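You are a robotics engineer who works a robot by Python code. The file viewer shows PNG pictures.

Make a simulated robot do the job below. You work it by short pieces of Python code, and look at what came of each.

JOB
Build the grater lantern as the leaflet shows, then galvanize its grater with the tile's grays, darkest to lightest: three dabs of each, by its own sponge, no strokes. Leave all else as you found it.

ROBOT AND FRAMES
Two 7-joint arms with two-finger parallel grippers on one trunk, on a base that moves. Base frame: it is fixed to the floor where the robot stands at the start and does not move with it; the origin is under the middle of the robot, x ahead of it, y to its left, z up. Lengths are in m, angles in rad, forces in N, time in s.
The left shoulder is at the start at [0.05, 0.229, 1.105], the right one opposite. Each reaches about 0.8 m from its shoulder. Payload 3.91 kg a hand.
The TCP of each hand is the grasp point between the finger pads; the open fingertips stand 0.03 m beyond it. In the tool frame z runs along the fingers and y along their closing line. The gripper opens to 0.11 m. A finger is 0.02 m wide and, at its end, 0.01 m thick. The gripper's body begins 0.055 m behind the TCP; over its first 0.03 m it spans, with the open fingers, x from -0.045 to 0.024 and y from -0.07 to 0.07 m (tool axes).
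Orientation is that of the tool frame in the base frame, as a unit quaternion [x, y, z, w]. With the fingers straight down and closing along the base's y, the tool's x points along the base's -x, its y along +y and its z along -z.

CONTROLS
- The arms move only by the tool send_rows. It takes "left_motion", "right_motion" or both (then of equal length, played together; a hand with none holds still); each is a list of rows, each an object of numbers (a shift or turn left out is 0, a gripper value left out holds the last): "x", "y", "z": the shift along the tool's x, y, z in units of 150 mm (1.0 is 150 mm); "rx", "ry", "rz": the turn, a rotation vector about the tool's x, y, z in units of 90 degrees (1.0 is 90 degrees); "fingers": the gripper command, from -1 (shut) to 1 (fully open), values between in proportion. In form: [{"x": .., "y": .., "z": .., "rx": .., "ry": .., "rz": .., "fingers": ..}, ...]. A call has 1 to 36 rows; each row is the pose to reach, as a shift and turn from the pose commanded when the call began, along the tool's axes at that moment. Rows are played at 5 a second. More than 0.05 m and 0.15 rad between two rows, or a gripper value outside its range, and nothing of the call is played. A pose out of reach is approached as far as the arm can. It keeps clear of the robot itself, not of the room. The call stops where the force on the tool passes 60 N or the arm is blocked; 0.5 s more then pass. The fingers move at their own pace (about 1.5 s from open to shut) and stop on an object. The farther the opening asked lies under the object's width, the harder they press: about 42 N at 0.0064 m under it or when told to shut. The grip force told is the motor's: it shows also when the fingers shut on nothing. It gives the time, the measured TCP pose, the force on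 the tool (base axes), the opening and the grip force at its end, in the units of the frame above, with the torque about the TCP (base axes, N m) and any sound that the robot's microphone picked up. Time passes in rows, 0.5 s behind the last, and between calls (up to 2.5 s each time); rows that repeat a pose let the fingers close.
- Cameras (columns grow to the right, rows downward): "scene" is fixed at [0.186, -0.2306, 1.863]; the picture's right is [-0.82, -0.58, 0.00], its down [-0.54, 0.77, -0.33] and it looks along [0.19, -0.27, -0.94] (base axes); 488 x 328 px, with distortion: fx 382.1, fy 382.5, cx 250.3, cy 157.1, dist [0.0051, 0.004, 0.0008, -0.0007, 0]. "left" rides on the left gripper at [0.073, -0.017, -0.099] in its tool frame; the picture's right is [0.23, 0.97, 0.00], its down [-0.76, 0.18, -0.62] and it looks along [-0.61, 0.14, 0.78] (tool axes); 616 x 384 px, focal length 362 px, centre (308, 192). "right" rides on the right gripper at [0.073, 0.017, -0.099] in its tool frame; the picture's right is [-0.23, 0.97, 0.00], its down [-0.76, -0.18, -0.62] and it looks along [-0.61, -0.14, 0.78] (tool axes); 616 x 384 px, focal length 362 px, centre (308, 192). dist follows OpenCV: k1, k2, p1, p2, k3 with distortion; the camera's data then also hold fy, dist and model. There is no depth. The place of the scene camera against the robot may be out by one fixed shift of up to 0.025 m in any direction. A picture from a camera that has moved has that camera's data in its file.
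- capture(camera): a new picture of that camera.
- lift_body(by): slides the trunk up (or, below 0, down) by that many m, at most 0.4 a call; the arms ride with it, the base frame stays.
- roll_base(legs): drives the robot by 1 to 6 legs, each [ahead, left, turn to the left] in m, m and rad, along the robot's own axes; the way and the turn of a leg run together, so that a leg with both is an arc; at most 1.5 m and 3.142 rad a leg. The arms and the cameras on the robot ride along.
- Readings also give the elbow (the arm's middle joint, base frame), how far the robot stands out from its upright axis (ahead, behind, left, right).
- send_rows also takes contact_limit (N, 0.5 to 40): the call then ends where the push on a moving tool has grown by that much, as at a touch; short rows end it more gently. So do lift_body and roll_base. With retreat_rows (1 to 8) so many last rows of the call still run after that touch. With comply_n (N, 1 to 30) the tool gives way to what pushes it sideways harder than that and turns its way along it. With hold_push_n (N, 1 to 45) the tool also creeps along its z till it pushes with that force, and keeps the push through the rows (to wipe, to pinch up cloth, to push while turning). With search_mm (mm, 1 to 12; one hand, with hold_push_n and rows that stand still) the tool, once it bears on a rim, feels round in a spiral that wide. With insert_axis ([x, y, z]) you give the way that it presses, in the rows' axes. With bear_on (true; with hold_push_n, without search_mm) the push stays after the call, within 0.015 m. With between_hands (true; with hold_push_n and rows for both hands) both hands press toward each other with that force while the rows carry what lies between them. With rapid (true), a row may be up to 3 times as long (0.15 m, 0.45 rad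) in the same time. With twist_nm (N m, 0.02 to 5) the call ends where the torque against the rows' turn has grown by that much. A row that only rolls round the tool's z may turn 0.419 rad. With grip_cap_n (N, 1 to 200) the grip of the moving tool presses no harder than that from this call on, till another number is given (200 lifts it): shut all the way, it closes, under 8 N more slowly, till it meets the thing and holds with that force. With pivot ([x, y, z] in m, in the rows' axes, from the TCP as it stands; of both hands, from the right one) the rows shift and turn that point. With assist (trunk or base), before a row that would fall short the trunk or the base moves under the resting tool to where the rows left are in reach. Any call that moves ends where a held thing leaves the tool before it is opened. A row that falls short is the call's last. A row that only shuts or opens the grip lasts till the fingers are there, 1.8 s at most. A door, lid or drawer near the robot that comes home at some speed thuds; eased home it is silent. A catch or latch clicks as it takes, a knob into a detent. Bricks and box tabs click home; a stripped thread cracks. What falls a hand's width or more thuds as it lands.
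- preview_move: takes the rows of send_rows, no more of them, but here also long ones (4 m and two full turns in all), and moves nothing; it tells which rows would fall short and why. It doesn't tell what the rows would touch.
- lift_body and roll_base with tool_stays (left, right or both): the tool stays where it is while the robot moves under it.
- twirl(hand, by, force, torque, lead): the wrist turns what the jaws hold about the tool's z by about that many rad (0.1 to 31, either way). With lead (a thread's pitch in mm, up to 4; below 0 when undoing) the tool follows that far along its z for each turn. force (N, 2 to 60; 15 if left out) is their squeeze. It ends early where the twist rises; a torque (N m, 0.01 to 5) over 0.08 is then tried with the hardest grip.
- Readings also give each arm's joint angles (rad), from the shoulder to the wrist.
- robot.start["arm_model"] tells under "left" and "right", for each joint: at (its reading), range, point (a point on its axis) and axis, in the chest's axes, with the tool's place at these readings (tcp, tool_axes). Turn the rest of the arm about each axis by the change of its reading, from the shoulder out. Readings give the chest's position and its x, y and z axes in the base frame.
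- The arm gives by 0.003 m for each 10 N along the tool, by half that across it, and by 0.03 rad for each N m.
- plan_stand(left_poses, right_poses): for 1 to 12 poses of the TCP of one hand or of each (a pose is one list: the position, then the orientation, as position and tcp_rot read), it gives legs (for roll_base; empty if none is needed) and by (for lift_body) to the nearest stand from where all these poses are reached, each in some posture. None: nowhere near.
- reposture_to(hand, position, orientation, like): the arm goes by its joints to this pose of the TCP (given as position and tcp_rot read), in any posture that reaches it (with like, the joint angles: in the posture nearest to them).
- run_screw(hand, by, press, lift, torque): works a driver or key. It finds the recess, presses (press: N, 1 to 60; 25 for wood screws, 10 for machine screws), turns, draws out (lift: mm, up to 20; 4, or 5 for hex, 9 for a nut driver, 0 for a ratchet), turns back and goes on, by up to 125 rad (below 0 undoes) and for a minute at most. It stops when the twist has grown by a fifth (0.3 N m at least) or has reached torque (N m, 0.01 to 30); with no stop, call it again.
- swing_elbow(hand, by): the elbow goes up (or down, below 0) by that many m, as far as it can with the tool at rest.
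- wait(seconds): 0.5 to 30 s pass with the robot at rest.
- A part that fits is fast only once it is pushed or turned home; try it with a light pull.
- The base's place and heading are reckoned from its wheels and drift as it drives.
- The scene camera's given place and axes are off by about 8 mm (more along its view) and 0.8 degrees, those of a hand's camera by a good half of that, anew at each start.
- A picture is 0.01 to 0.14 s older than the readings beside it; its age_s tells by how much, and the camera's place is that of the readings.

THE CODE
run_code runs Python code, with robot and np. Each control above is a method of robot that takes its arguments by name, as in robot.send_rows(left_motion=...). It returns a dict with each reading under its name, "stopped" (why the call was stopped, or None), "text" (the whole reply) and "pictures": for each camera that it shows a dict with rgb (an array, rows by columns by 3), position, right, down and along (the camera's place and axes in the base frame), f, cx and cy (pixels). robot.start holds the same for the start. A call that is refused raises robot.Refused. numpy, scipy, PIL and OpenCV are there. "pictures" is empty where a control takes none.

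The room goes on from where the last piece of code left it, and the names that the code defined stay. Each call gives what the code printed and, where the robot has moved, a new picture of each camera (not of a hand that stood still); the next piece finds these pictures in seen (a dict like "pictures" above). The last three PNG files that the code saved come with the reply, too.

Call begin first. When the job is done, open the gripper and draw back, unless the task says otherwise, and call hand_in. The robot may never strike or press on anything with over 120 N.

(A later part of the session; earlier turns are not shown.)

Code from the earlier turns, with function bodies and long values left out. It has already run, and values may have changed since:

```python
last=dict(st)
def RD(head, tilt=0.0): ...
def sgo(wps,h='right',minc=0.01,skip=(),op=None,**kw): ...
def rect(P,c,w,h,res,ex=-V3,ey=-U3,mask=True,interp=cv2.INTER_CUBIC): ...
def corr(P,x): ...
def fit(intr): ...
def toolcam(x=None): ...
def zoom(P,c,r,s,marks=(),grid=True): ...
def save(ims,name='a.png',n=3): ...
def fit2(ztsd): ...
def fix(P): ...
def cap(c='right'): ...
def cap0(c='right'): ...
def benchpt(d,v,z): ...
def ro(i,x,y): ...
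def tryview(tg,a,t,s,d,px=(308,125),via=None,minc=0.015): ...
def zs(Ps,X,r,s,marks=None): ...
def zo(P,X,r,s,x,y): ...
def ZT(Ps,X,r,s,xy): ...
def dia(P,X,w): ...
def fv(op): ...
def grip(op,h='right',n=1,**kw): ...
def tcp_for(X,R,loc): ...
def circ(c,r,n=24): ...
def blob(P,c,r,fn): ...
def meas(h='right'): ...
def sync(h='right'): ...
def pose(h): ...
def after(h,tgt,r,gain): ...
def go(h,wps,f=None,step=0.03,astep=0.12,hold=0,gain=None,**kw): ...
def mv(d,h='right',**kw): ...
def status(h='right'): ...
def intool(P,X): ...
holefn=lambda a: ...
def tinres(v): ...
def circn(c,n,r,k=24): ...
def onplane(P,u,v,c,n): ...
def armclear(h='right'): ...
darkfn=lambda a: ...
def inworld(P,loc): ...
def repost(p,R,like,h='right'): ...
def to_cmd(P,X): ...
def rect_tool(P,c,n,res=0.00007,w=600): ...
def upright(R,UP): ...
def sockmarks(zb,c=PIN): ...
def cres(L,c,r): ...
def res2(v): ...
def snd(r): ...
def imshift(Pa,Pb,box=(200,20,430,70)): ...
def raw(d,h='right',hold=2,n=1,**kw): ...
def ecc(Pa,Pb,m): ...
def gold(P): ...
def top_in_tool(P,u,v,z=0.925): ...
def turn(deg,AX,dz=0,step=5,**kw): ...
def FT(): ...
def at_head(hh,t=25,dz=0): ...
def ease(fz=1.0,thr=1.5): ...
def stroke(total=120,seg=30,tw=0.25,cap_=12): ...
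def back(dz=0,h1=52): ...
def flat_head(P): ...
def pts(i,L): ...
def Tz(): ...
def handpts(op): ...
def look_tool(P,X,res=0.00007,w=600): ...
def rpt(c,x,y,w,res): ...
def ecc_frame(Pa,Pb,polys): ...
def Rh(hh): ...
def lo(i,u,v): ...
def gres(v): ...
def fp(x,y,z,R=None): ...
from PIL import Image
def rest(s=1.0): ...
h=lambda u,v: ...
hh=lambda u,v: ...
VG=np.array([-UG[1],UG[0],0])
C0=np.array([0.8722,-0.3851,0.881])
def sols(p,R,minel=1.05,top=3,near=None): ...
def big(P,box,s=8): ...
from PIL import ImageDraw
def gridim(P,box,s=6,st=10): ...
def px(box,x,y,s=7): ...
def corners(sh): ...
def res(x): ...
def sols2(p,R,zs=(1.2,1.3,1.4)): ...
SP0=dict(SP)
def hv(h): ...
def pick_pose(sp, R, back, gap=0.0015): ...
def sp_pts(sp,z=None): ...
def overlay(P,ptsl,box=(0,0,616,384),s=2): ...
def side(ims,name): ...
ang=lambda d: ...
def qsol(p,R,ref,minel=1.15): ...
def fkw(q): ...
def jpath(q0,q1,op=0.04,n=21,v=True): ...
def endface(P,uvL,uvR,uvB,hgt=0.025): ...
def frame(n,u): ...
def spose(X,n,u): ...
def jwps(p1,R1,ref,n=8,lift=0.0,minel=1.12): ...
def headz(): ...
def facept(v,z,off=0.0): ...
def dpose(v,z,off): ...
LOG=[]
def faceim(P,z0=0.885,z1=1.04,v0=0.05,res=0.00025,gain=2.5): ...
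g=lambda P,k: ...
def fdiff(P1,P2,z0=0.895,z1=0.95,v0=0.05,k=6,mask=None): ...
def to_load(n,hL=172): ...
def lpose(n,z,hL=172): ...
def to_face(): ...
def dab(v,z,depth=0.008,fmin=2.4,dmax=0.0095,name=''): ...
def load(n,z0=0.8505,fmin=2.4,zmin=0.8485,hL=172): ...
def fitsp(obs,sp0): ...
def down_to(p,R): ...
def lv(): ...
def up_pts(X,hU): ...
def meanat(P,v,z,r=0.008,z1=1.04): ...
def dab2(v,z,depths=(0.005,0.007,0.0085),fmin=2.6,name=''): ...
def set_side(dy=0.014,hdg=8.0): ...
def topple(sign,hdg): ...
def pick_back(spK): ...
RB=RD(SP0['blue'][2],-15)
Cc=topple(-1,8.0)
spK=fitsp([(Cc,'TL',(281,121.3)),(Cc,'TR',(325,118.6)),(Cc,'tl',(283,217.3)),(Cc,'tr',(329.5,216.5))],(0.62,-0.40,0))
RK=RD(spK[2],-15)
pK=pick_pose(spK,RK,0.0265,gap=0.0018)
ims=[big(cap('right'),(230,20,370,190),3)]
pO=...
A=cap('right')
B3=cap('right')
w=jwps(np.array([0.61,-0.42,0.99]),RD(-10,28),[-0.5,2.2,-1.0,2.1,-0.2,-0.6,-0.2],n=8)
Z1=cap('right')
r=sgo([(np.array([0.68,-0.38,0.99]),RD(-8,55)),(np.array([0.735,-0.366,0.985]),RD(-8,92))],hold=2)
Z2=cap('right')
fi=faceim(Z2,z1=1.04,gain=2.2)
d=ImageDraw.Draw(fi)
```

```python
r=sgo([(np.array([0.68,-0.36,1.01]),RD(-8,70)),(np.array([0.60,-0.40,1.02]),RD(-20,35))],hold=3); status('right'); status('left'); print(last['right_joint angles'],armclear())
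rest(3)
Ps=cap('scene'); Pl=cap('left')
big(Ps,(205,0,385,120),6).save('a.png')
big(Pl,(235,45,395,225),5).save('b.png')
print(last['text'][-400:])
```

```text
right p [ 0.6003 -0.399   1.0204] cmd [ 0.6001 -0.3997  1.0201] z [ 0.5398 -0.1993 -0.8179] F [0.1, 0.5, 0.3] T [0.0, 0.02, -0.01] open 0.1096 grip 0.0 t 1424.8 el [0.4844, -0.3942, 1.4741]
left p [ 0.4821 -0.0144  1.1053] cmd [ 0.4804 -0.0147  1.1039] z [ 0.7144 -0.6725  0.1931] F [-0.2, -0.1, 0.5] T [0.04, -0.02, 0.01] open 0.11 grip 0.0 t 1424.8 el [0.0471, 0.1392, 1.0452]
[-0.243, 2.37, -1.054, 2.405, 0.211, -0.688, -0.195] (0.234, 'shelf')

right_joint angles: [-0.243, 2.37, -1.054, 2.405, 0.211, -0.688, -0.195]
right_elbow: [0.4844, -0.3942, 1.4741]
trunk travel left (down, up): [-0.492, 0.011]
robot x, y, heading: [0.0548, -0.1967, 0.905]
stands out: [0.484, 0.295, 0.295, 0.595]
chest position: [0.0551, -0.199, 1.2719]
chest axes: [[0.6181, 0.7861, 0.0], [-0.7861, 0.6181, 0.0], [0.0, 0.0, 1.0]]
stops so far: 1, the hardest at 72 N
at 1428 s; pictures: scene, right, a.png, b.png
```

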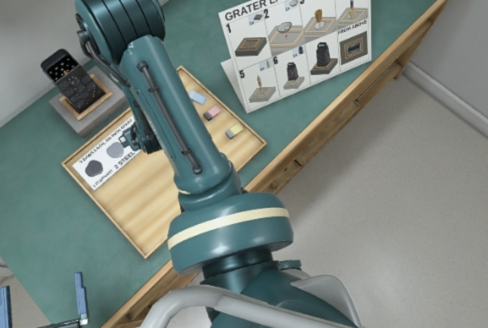

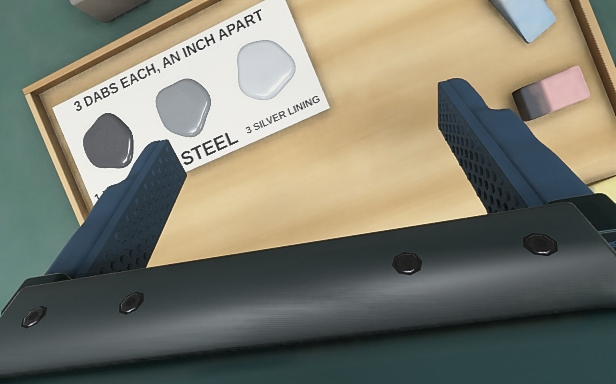

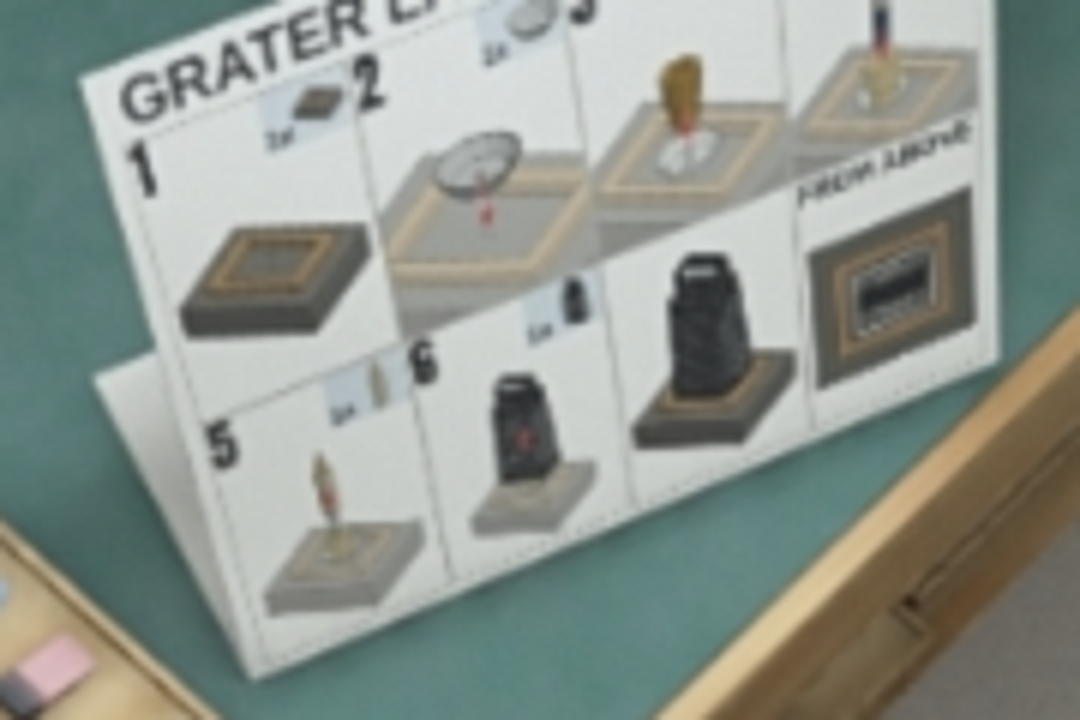

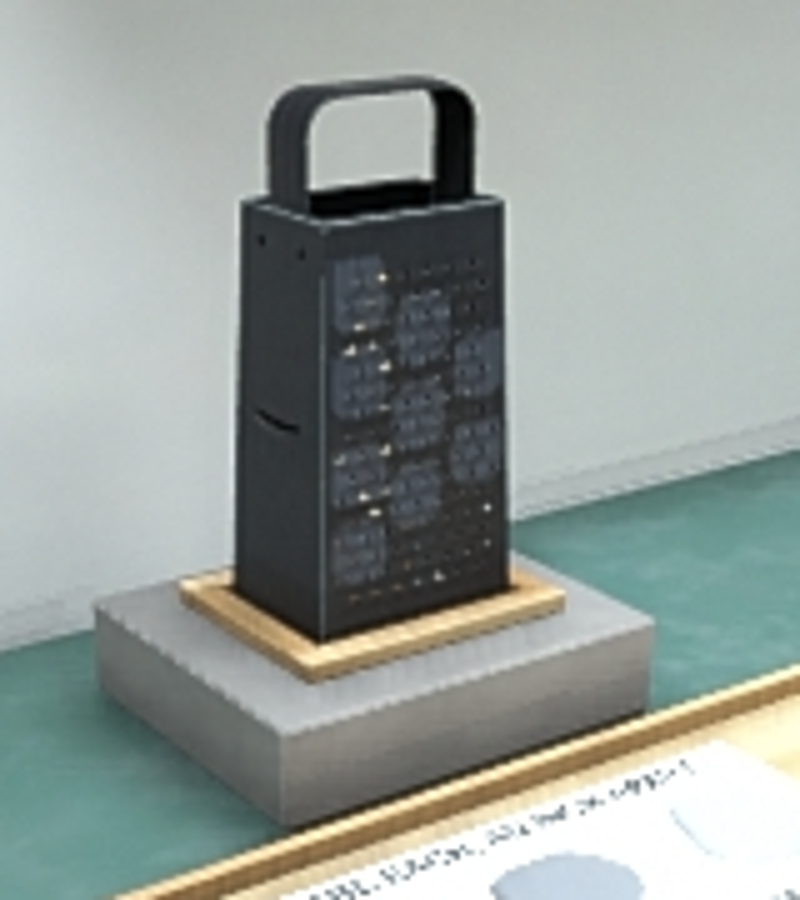

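Request:
hand_in()

```text
Handed in.
```

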